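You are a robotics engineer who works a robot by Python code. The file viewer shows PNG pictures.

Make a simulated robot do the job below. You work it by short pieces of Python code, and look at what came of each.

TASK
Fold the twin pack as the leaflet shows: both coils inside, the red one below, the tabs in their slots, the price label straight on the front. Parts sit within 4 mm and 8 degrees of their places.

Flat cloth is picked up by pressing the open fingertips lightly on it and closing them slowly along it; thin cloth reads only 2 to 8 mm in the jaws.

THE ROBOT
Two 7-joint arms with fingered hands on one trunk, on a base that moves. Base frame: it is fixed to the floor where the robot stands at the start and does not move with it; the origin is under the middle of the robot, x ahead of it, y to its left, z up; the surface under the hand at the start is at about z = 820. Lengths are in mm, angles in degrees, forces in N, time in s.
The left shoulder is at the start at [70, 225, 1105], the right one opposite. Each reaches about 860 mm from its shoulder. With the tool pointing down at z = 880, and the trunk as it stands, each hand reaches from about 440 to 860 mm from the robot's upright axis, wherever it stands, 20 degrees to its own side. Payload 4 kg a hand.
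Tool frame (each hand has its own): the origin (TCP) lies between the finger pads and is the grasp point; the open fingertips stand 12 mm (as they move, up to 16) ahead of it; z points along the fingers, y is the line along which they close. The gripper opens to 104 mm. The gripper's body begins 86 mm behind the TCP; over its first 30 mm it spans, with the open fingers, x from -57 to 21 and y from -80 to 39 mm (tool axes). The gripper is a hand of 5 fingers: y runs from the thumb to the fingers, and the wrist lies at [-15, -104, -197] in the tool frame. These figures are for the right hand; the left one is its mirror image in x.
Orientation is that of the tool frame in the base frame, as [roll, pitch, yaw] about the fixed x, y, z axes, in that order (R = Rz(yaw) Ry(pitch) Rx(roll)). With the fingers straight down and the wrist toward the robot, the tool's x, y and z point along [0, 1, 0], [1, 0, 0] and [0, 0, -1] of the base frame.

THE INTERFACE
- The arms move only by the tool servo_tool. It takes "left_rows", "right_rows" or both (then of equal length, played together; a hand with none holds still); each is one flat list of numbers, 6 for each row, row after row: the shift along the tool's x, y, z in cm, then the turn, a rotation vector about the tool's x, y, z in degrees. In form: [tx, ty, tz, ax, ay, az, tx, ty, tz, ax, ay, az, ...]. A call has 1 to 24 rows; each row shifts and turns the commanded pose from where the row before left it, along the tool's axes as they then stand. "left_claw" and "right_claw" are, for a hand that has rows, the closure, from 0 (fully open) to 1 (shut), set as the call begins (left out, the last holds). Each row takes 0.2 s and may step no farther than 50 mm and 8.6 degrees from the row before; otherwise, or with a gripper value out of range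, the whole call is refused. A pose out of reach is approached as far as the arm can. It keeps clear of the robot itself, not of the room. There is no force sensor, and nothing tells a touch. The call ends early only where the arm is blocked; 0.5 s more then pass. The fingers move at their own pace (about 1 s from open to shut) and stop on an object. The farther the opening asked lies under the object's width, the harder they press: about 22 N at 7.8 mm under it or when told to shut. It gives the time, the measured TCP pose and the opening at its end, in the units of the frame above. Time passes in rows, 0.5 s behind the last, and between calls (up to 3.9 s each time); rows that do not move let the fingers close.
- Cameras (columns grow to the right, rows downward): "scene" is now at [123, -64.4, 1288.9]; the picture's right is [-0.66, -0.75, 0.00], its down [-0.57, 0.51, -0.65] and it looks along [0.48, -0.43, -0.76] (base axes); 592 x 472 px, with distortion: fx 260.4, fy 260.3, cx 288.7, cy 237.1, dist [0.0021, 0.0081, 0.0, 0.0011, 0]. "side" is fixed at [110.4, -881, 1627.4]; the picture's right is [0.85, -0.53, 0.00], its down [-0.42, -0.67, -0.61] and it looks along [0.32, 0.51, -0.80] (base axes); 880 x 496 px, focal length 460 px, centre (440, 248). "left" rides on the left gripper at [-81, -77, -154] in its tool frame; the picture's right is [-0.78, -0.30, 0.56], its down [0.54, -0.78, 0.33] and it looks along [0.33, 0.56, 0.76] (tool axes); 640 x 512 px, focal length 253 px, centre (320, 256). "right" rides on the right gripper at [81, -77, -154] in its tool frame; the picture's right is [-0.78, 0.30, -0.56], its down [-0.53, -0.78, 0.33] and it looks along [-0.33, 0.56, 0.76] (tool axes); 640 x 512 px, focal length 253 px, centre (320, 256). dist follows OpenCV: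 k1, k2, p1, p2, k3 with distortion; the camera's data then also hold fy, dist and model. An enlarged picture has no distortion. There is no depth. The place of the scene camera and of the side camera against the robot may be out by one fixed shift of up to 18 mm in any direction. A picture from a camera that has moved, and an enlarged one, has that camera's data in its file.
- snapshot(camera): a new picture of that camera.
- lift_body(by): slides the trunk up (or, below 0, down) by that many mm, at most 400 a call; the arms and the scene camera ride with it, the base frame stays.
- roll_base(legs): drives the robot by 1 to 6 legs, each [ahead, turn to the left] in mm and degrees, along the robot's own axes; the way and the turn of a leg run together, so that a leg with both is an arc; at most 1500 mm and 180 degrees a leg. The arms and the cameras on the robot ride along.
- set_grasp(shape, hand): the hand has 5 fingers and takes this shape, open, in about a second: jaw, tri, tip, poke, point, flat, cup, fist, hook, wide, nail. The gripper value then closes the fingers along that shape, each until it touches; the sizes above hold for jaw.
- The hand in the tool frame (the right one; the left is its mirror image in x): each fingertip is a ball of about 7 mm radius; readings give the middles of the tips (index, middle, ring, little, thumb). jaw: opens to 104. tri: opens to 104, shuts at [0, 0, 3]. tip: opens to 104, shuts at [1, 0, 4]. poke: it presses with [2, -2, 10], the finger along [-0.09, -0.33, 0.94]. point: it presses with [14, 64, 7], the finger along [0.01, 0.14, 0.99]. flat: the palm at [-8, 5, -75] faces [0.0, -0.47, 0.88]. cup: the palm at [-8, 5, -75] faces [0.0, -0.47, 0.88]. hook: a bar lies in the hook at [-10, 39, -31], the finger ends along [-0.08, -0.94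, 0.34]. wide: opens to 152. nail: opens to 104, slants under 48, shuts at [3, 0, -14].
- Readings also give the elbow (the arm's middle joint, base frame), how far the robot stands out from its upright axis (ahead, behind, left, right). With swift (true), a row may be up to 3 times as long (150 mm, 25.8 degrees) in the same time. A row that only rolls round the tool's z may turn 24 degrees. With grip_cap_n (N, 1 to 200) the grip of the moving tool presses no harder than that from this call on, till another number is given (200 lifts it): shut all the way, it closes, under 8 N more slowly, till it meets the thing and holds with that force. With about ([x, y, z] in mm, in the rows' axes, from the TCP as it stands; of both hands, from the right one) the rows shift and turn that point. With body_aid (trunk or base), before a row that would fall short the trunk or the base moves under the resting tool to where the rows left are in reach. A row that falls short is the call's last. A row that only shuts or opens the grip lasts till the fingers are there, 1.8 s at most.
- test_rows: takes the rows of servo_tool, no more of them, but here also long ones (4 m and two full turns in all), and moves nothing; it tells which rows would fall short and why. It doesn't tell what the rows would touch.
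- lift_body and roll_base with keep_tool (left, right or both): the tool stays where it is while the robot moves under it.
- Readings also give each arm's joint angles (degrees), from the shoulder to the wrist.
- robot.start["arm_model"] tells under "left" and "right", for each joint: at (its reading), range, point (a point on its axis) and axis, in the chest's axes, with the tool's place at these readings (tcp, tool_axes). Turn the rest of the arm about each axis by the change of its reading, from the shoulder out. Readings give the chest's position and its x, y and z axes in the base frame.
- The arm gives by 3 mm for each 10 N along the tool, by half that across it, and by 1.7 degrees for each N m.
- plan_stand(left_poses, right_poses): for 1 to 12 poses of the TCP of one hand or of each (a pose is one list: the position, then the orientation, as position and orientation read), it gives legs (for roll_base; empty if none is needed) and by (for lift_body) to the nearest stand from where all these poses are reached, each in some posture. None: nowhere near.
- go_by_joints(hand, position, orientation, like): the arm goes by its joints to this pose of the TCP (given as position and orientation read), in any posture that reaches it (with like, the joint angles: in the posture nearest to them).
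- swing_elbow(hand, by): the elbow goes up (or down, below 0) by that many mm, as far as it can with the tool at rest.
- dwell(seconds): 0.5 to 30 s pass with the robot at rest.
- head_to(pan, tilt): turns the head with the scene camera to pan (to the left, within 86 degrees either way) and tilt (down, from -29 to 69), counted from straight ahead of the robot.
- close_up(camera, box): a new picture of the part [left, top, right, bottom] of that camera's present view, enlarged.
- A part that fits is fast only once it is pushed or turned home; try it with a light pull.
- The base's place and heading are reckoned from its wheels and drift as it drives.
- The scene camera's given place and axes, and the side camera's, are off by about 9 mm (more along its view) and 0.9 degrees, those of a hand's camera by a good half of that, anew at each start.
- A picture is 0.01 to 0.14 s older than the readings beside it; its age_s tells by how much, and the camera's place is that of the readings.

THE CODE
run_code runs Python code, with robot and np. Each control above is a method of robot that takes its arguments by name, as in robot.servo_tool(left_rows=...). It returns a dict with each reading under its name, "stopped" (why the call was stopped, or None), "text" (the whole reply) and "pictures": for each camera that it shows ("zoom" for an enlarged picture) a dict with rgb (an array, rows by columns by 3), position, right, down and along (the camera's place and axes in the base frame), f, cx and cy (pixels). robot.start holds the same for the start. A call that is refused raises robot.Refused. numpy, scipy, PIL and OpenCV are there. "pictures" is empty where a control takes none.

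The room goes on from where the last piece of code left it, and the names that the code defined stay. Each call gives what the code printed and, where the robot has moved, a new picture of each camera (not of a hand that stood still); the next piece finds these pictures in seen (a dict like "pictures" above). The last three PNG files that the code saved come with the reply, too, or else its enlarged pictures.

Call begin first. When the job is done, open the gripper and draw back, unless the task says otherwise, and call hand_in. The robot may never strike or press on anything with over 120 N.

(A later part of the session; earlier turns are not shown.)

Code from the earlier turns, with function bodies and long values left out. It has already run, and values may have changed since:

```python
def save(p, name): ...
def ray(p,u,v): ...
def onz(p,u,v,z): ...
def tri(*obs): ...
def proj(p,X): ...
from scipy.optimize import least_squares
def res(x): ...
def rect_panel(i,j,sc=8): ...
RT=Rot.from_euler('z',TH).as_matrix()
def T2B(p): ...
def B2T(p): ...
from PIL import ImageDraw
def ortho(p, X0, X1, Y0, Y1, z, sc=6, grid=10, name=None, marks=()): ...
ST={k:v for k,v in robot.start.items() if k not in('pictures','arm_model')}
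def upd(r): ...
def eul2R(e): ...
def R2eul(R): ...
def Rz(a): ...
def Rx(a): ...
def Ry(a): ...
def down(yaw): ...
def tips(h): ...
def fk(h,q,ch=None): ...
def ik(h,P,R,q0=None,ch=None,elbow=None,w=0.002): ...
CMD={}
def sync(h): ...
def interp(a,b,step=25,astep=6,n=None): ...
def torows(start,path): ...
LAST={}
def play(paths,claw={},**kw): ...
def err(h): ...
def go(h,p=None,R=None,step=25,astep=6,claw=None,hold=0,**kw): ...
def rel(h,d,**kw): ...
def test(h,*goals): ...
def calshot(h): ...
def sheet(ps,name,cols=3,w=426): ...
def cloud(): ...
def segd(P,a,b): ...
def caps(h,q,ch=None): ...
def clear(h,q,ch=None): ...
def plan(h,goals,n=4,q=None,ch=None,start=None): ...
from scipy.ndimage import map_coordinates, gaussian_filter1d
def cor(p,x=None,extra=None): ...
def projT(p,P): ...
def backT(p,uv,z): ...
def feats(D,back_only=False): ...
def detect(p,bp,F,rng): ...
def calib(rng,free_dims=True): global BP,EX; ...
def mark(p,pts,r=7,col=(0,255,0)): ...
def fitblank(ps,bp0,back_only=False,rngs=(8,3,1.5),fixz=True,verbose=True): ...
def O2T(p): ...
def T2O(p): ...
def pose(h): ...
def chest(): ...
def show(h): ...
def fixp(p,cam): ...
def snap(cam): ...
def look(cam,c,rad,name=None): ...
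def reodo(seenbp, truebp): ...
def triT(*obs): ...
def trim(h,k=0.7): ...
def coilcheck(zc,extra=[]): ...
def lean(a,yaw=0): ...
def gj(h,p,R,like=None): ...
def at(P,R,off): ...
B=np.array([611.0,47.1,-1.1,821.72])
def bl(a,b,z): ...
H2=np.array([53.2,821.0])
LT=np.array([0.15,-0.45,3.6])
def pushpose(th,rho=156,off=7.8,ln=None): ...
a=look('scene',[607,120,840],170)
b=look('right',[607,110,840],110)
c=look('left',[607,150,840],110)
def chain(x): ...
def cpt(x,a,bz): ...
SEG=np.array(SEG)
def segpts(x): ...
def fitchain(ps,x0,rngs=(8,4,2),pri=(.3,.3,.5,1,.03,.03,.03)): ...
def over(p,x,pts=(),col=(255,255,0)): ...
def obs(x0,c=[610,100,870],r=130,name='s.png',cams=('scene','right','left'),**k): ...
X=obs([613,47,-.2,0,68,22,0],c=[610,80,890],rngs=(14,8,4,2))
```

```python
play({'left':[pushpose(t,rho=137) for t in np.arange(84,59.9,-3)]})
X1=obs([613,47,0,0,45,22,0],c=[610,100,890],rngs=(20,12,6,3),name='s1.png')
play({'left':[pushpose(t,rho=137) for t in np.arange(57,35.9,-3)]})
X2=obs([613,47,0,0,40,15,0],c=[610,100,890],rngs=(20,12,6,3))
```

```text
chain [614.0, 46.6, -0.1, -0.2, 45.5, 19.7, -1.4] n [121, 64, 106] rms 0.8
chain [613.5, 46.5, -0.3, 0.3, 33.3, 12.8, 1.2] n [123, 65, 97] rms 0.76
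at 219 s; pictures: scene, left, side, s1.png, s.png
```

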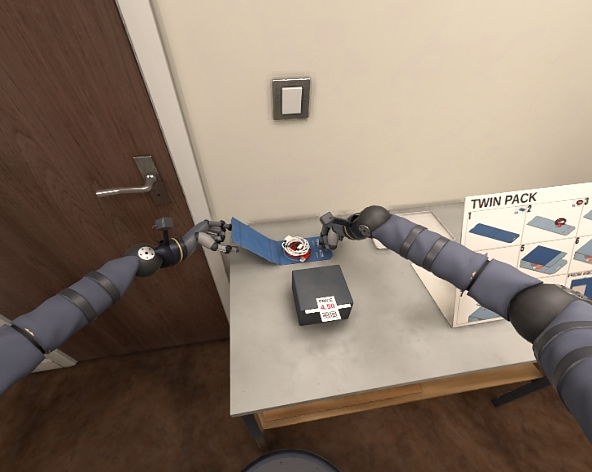

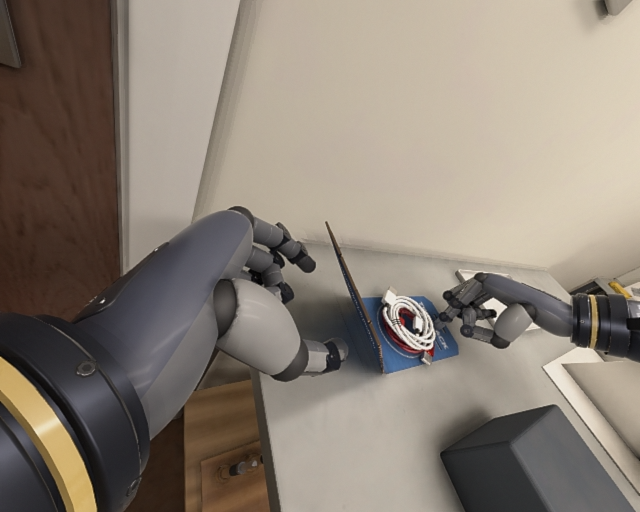

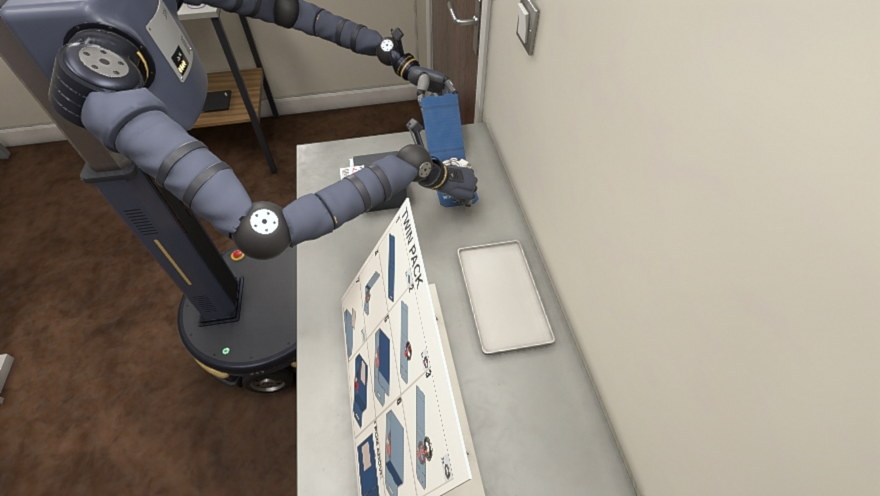

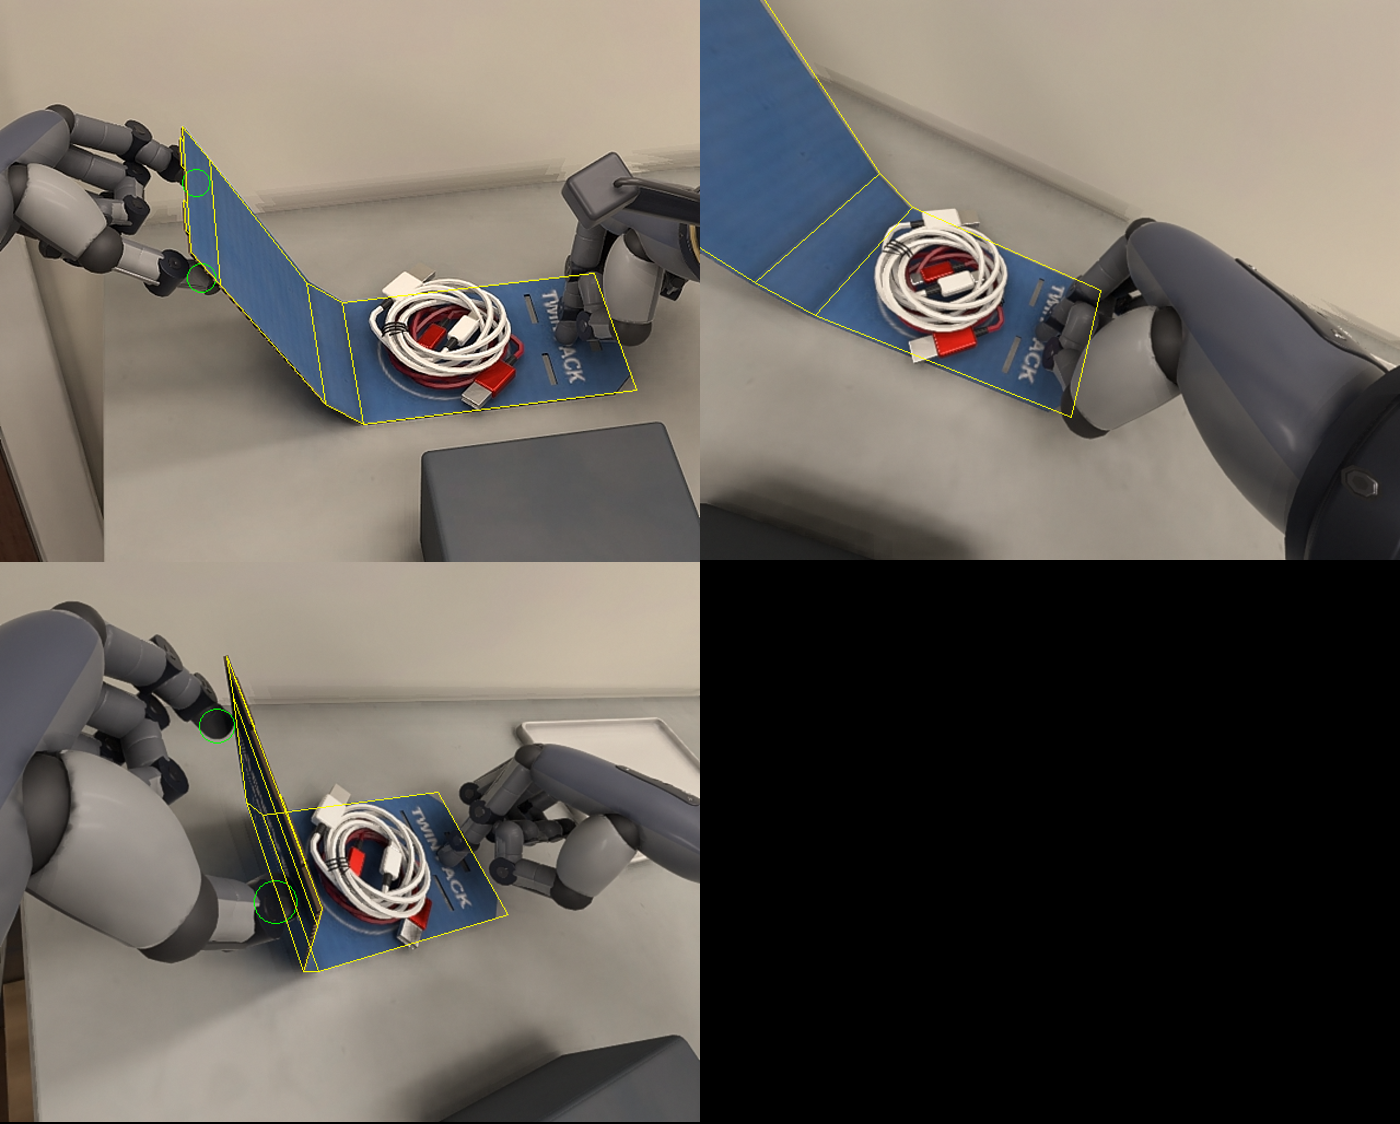

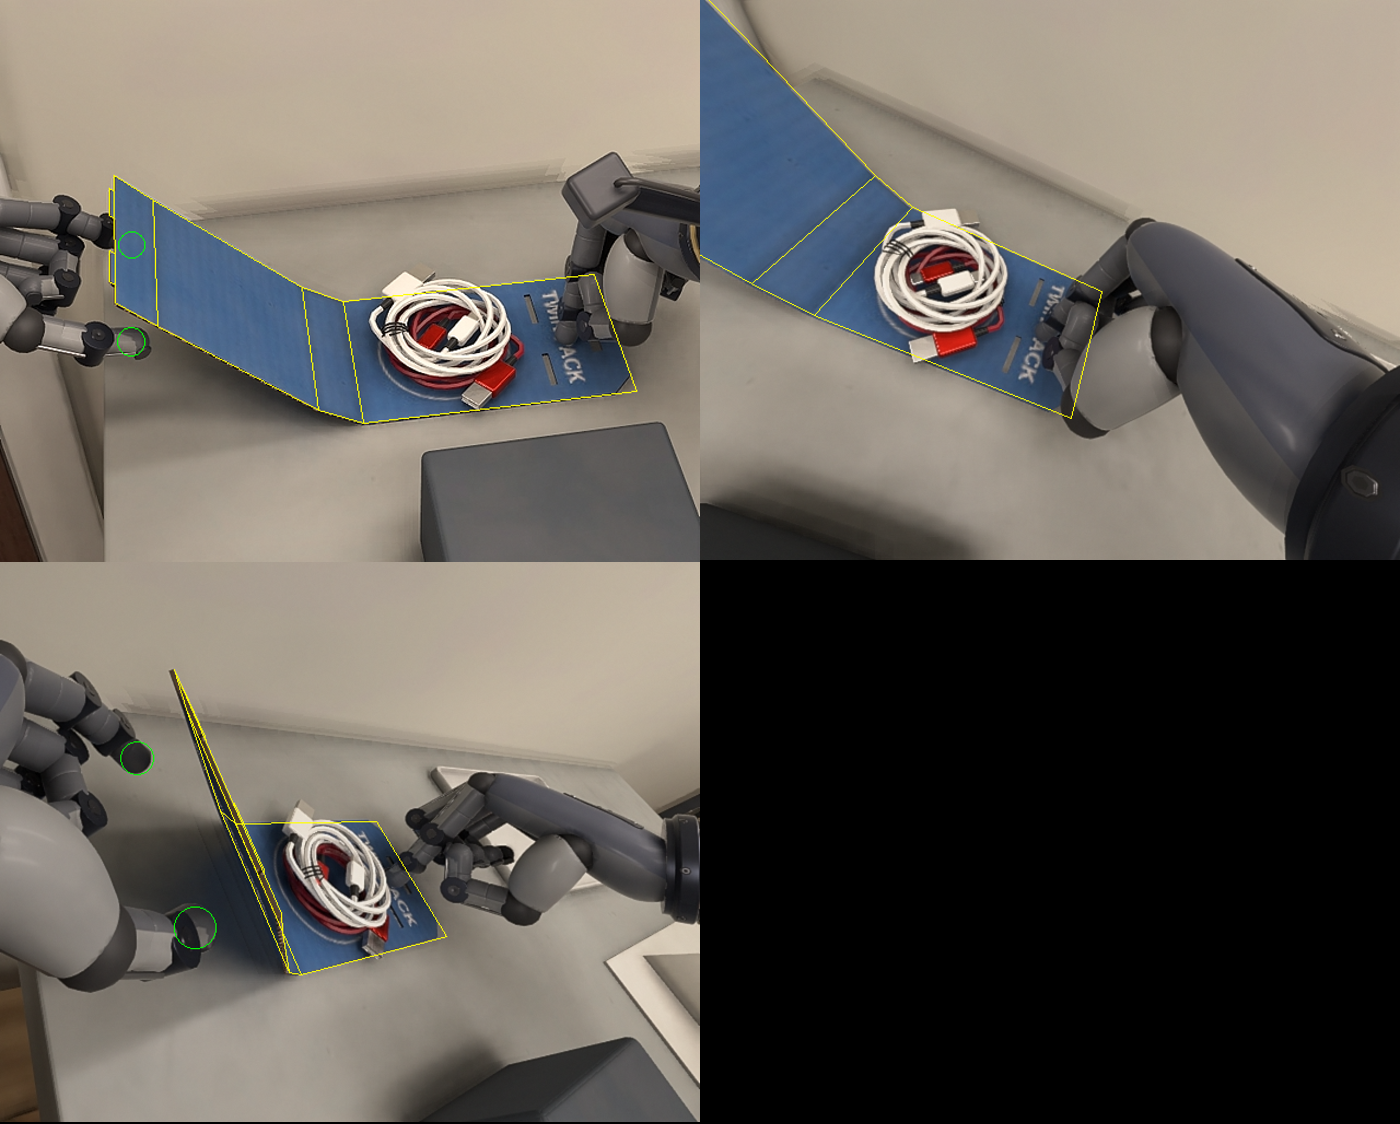

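```python
B[:3]=[613.4,46.8,-0.2]
def toppt(t2,t1,d,off=0):
    a2,a1=np.radians(t2),np.radians(t2+t1)
    return H2+29*np.array([np.cos(a2),np.sin(a2)])+d*np.array([np.cos(a1),np.sin(a1)])+off*np.array([np.sin(a1),-np.cos(a1)])
def push2(t2,t1,d,ln): return at(bl(0,*toppt(t2,t1,d,8.3)),Rz(B[2])@lean(ln),LT)
def keys(K,fn,step=5,h='left'):
    path=[];prev=CMD[h]
    path+=interp(prev,fn(*K[0]),step,3)
    for a,b in zip(K[:-1],K[1:]):
        a,b=np.array(a,float),np.array(b,float);n=len(interp(fn(*a),fn(*b),step,2.5))
        path+=[fn(*(a+(b-a)*k/n)) for k in range(1,n+1)]
    return path
K=[(33,13,105,64),(47,21,100,56),(61,30,90,50),(70,27,55,48),(80,25,25,48),(90,24,14,48)]
play({'left':keys(K,push2,6)});print(err('left'),err('right'),clear('left',ST['left_joint angles']))
X=obs([613.4,46.8,-.2,0,90,24,0],c=[610,50,880],r=110,rngs=(14,8,4,2))
```

```text
(array([ 3.4, -0.7, -0.7]), array([-0.1,  0.5,  0.2])) (array([1.1, 2. , 3.6]), array([ 0.1, -0.2,  0.2])) {'leaflet': (408, 'cam'), 'disp': (113, 'wrist'), 'table': (55, 'palm'), 'wall': (110, 'palm'), 'stand': (433, 'palm')}
chain [613.1, 47.6, -0.0, 0.2, 94.8, 21.8, 0.8] n [116, 92, 91] rms 0.61
at 226 s; pictures: scene, left, side, s.png
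```

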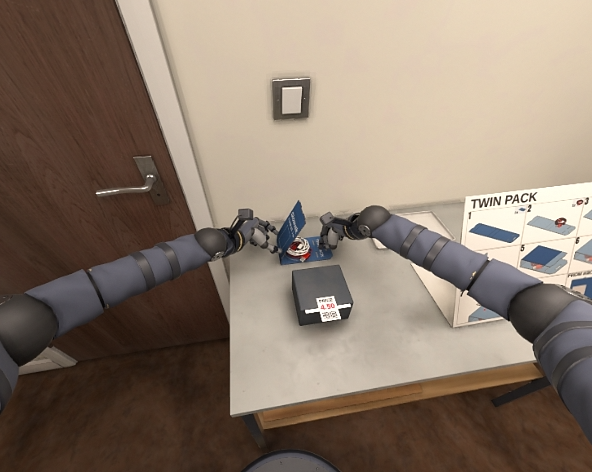

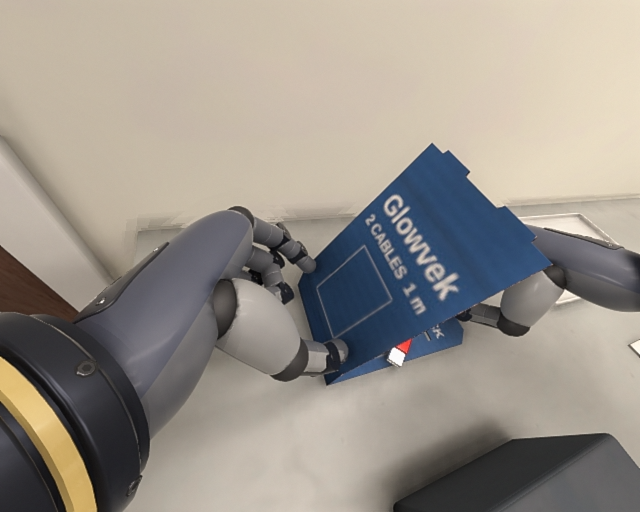

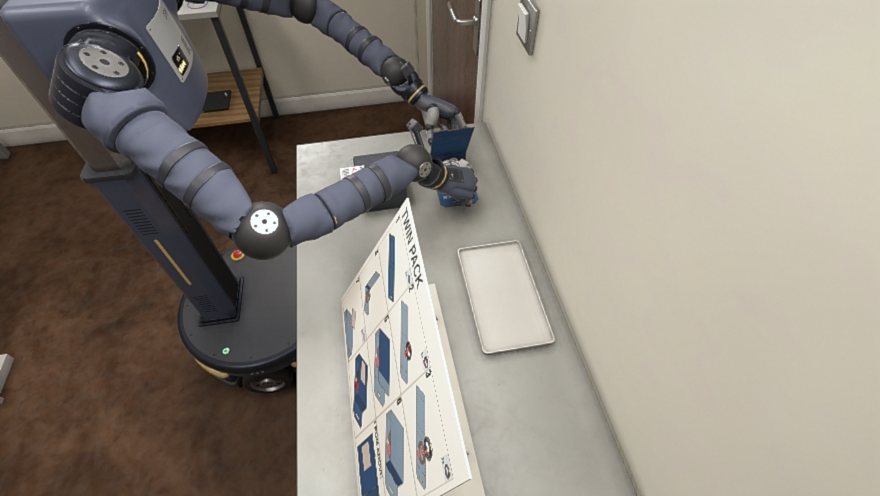

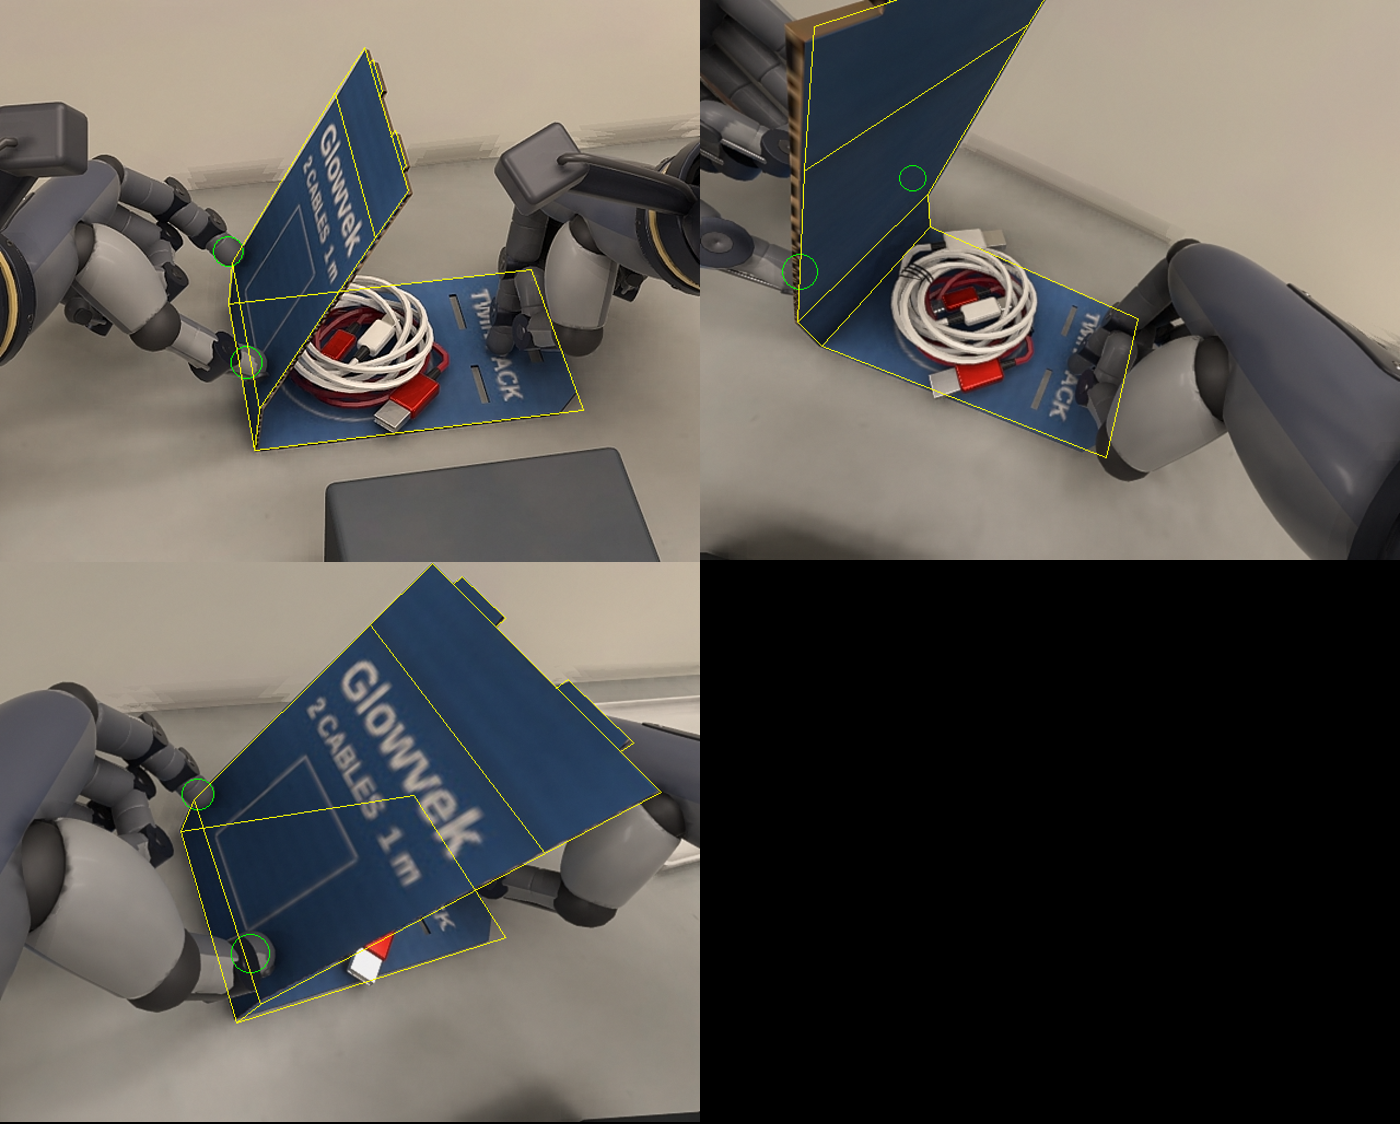

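```python
rel('left',[0,24,3],step=2.5);rel('left',[0,45,35],step=8)
X=obs([613.3,47,-.1,0,68,22,0],c=[610,80,890],r=120,rngs=(20,12,6,3))
```

```text
chain [612.7, 47.6, -0.1, 0.6, 58.0, 13.2, 60.6] n [95, 62, 87] rms 0.67
at 231 s; pictures: scene, left, side, s.png
```

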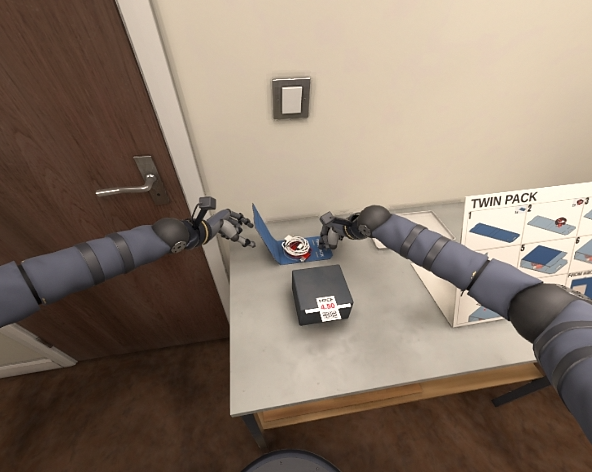

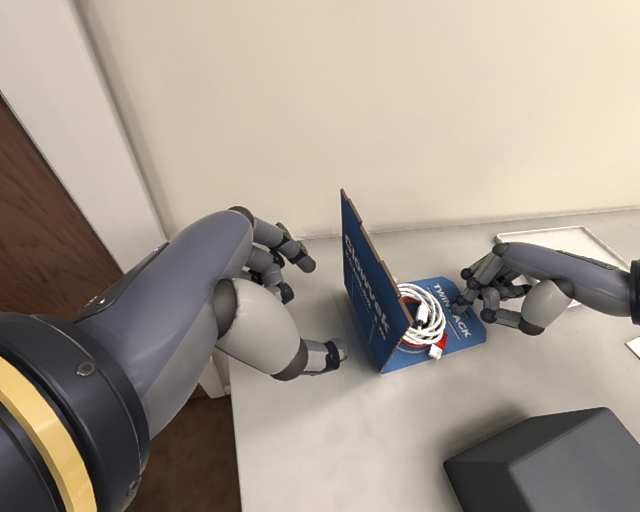

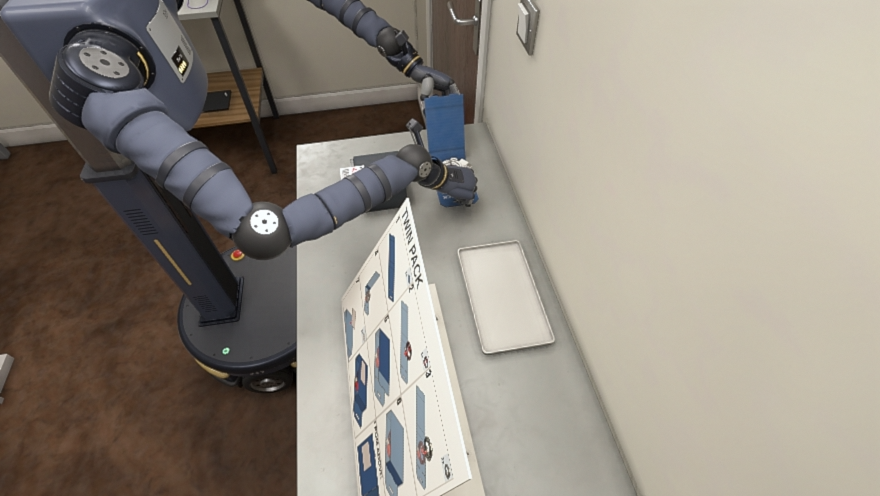

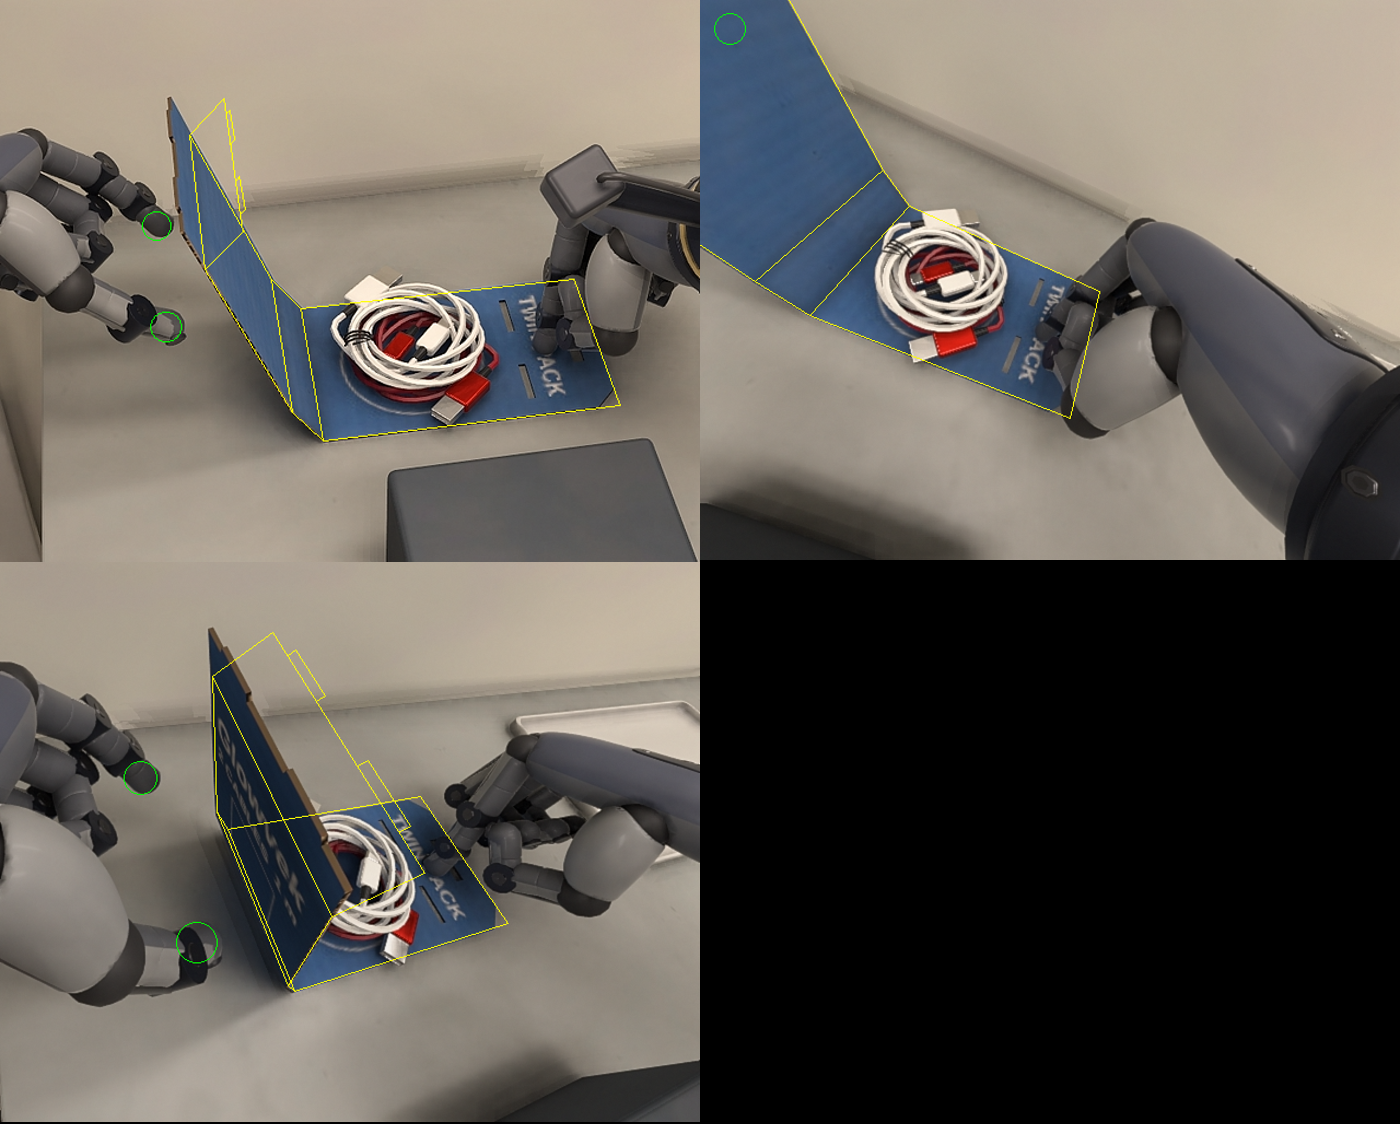

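```python
B[:3]=[613.0,47.2,-0.1]
p,R=push2(58,13,98,52);go('left',p+[0,14,-4],R,step=8)
K=[(58,13,98,52),(72,25,98,48),(84,36,98,44),(92,43,96,40)]
play({'left':keys(K,push2,6)});print(err('left'),err('right'),clear('left',ST['left_joint angles']))
X=obs([613,47.2,-.1,0,92,43,0],c=[610,30,880],r=110,rngs=(12,6,3),pri=(.3,.3,.5,1,.03,.03,.3))
```

```text
(array([ 2.1, -1.4, -0.4]), array([-0.2,  0.3,  0.1])) (array([1.1, 1.8, 3.6]), array([ 0.1, -0.2,  0.2])) {'leaflet': (318, 'cam'), 'disp': (107, 'wrist'), 'table': (123, 'palm'), 'wall': (108, 'palm'), 'stand': (385, 'palm')}
chain [613.0, 47.3, 0.1, 0.2, 107.9, 24.5, -1.9] n [111, 94, 66] rms 0.65
at 238 s; pictures: scene, left, side, s.png
```

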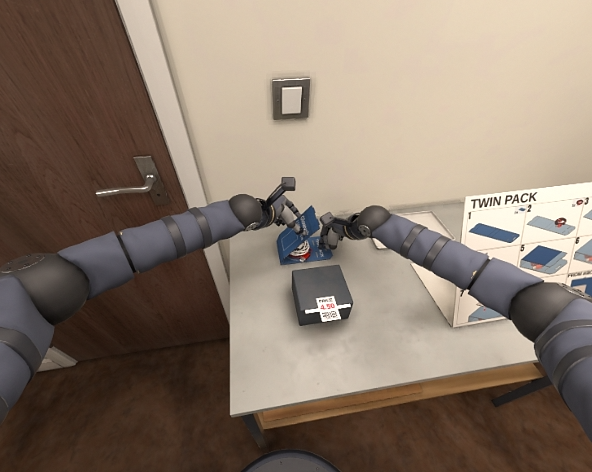

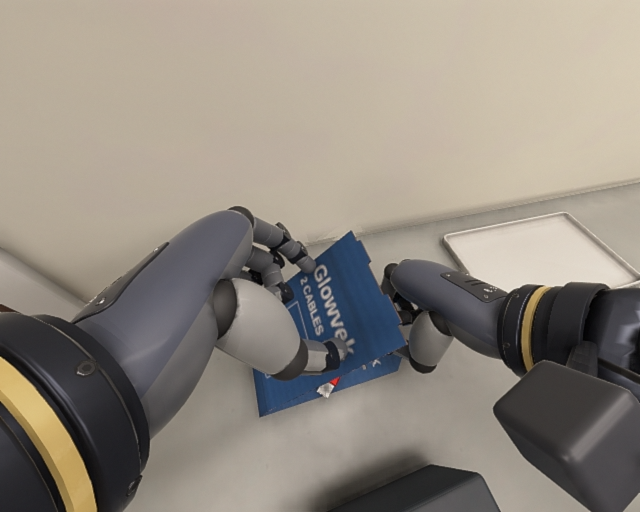

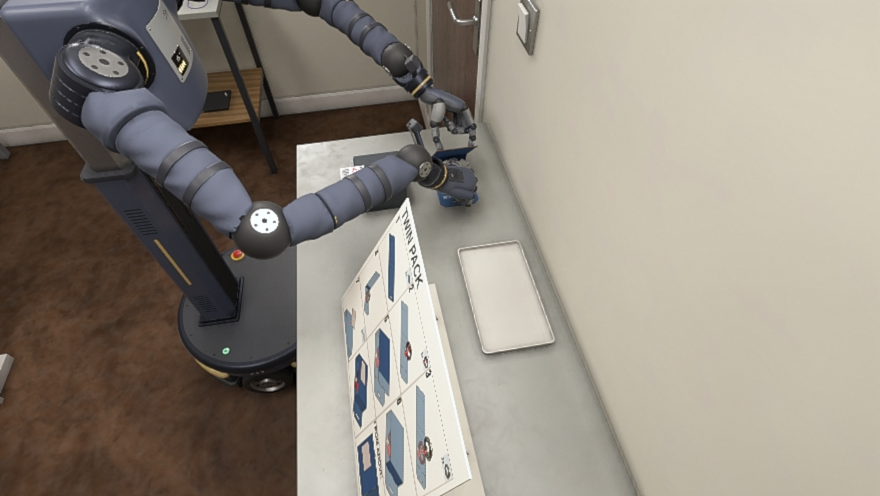

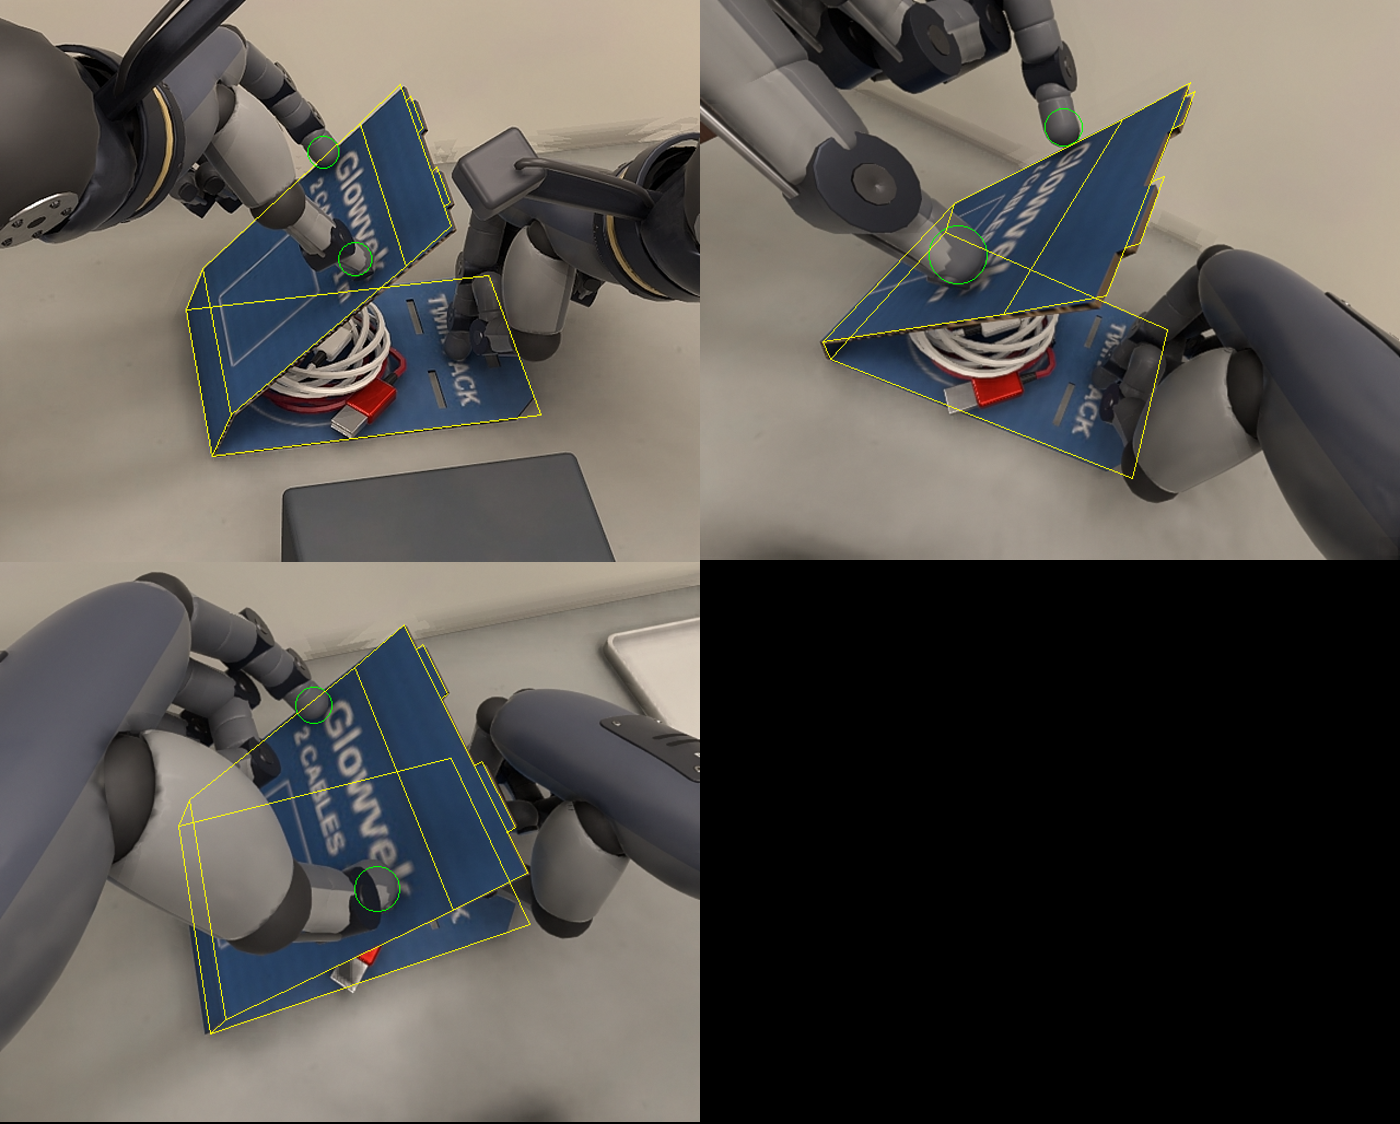

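```python
K=[(92,43,96,40),(80,25,96,50),(66,14,96,62),(55,10,96,72)]
play({'left':keys(K,push2,6)})
X=obs([613,47.2,-.1,0,68,14,0],c=[610,80,890],r=120,rngs=(20,12,6,3),pri=(.3,.3,.5,1,.03,.03,.5))
pc=look('right',[613,47,835],70);b=fitblank([pc],B,back_only=True,rngs=(4,2,1.5));R2=Rz(b[2])[:2,:2]
mk=[(*(b[:2]+R2@[0,-.8]),35),tuple(b[:2]+R2@[-52,-8.2]),tuple(b[:2]+R2@[52,6.1])]
sheet([ortho(cor(pc),550,675,-20,110,z,sc=5,marks=mk) for z in(831.7,843.5)],'s2.png',2,650)
```

```text
chain [613.3, 47.1, 0.3, 0.3, 72.4, 14.8, 0.5] n [70, 65, 98] rms 0.66
blank [620.92, 1410.19, -0.36, 821.72] n [0] rms 0.0
at 244 s; pictures: scene, left, side, s.png, s2.png
```

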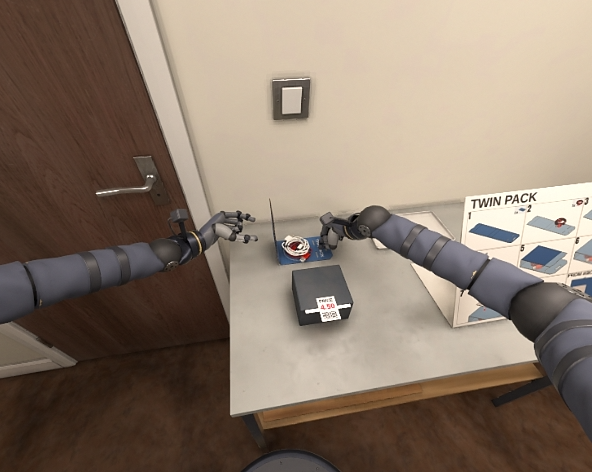

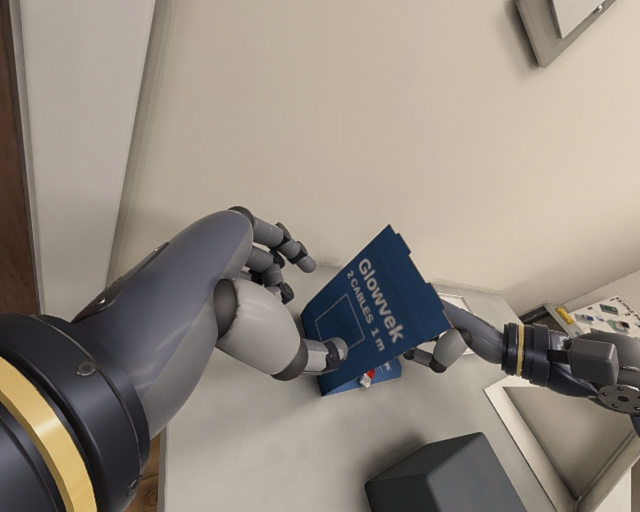

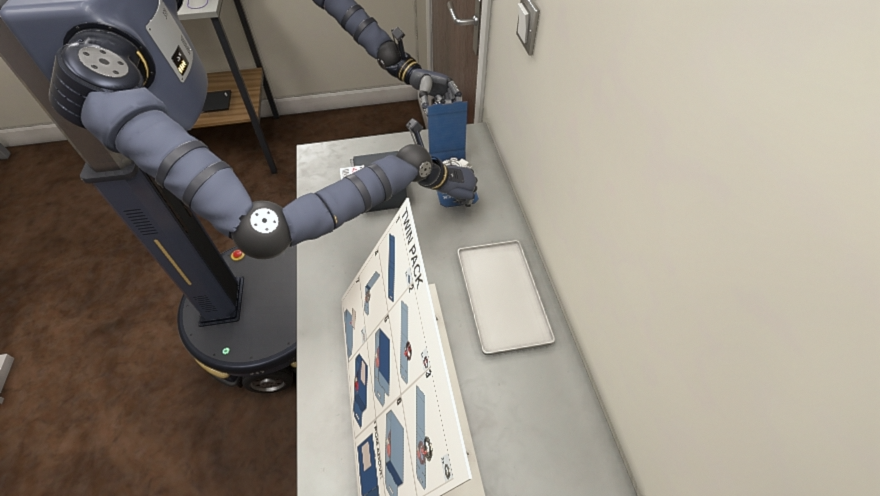

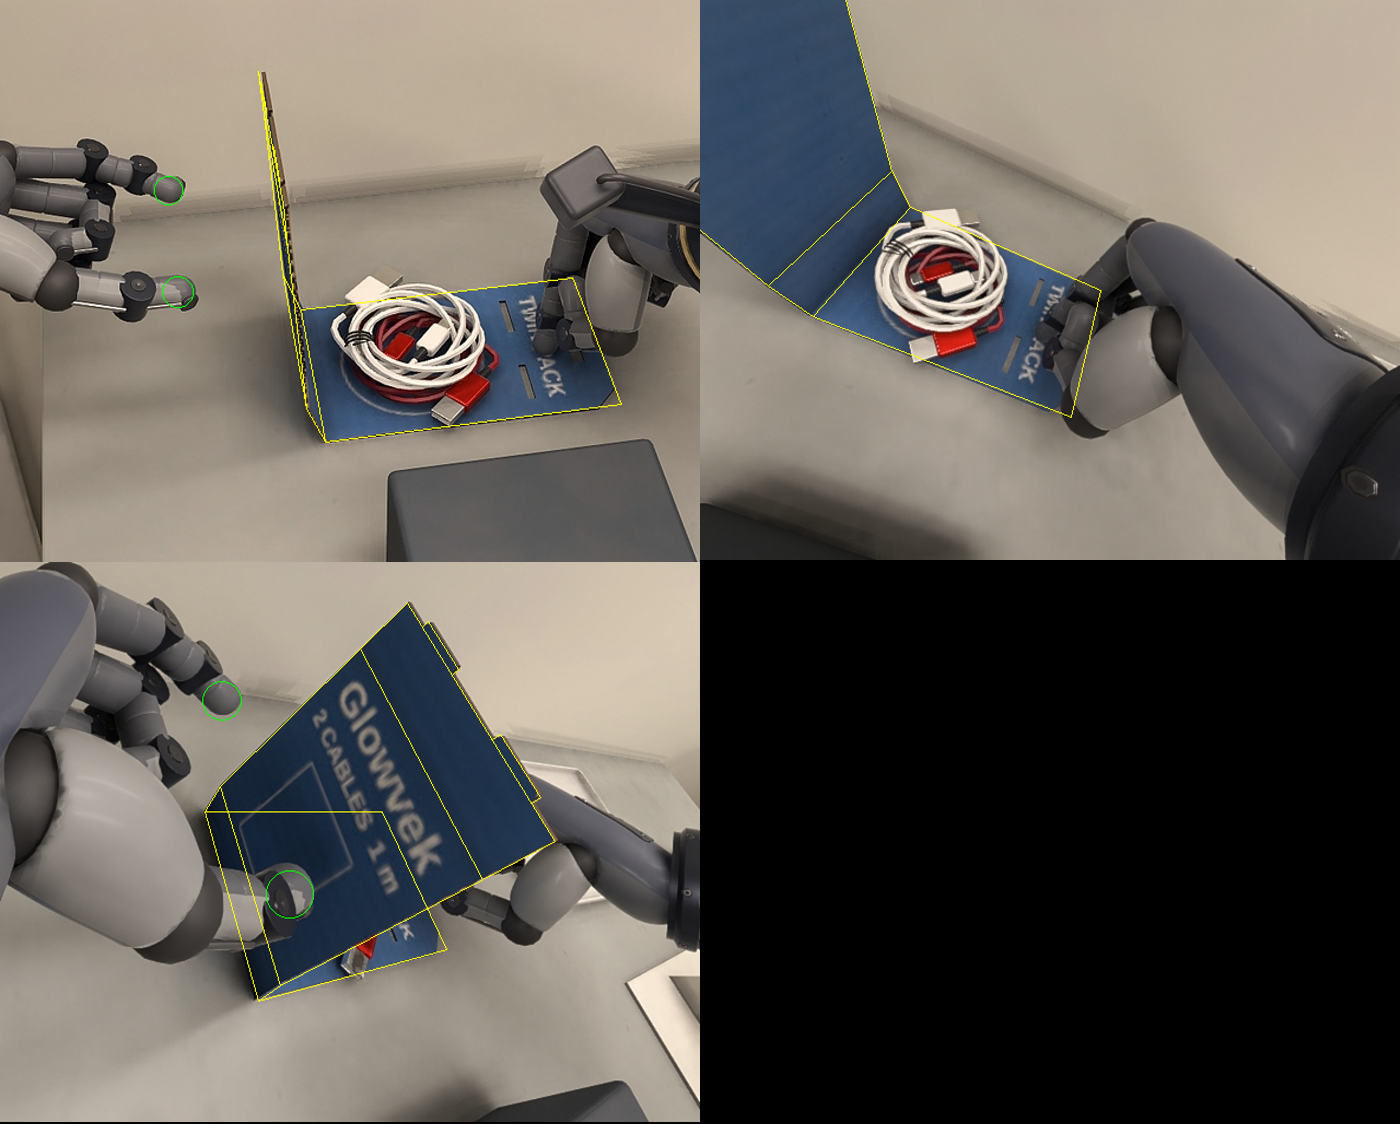

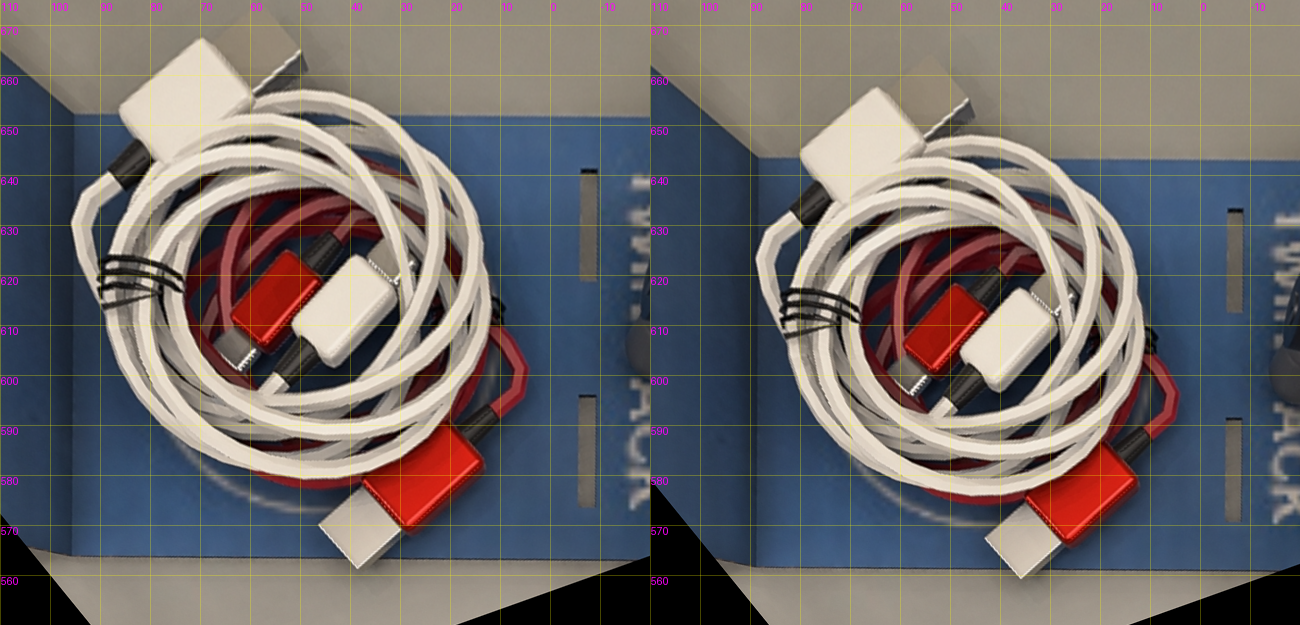

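```python
GD=86;GO=np.array([0,0.2,2.5])
def hold(t2,t1,back=0,d=None,a=0):
    return at(bl(a,*toppt(t2,t1,GD if d is None else d,back)),Rz(B[2])@lean(180-t2-t1),GO)
B[:3]=[613.1,47.2,0.1]
upd(robot.set_grasp(shape='tri',hand='left'))
plan('left',[hold(72.4,14.8,40),hold(72.4,14.8,0)])
go('left',*hold(72.4,14.8,40),step=6,astep=3,claw=0,grip_cap_n=6);trim('left',.6)
go('left',*hold(72.4,14.8,16),step=4,hold=2);print(err('left'),ST['left_fingertips'],ST['left_gripper_width']);show('left')
X=obs(X,c=[610,90,900],r=100,rngs=(4,2),pri=(.3,.3,.5,1,.03,.03,.5))
def panel_in_tool(X,h='left'):
    C=chain(X);p,R=pose(h);d=(C[3]-C[2])/110
    for dd in(GD-9,GD+9):
        print('edges in tool',dd,[(R.T@(cpt(X,a,C[2]+d*dd)-p)).round(1).tolist() for a in(-47,47)])
panel_in_tool(X)
```

```text
[  66.   26. -106.   63.   66.   36.  104.] e 0.0 elb [ 309.  517. 1080.] {'leaflet': (514, 'palm'), 'disp': (168, 'palm'), 'table': (51, 'palm'), 'wall': (112, 'palm'), 'stand': (491, 'palm')}
[  65.   22. -104.   62.   68.   33.  100.] e 0.0 elb [ 315.  493. 1071.] {'leaflet': (477, 'palm'), 'disp': (136, 'palm'), 'table': (45, 'wrist'), 'wall': (113, 'palm'), 'stand': (453, 'palm')}
(array([ 2.2, -0.8,  0.7]), array([-0.4, -0.1,  0.1])) [[-7.5, 59.1, 3.3], [8.6, 58.8, 4.0], [24.8, -7.6, -54.4], [36.4, -9.5, -62.4], [-0.2, -59.2, 1.8]] 99.2
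left p [615.  131.1 934.3] y [1.0, 0.004, 0.001] z [0.003, -0.998, 0.056] w 99.2 elb [ 314.3  505.5 1074.6] q [  65.4   23.8 -105.    62.5   67.9   35.   101.8]
chain [613.2, 47.2, 0.2, 0.3, 73.7, 13.0, 1.7] n [79, 65, 79] rms 0.63
edges in tool 77 [[8.8, -49.1, 18.1], [8.9, 44.9, 18.2]]
edges in tool 95 [[-9.2, -49.0, 18.2], [-9.1, 45.0, 18.2]]
at 249 s; pictures: scene, left, side, s.png
```

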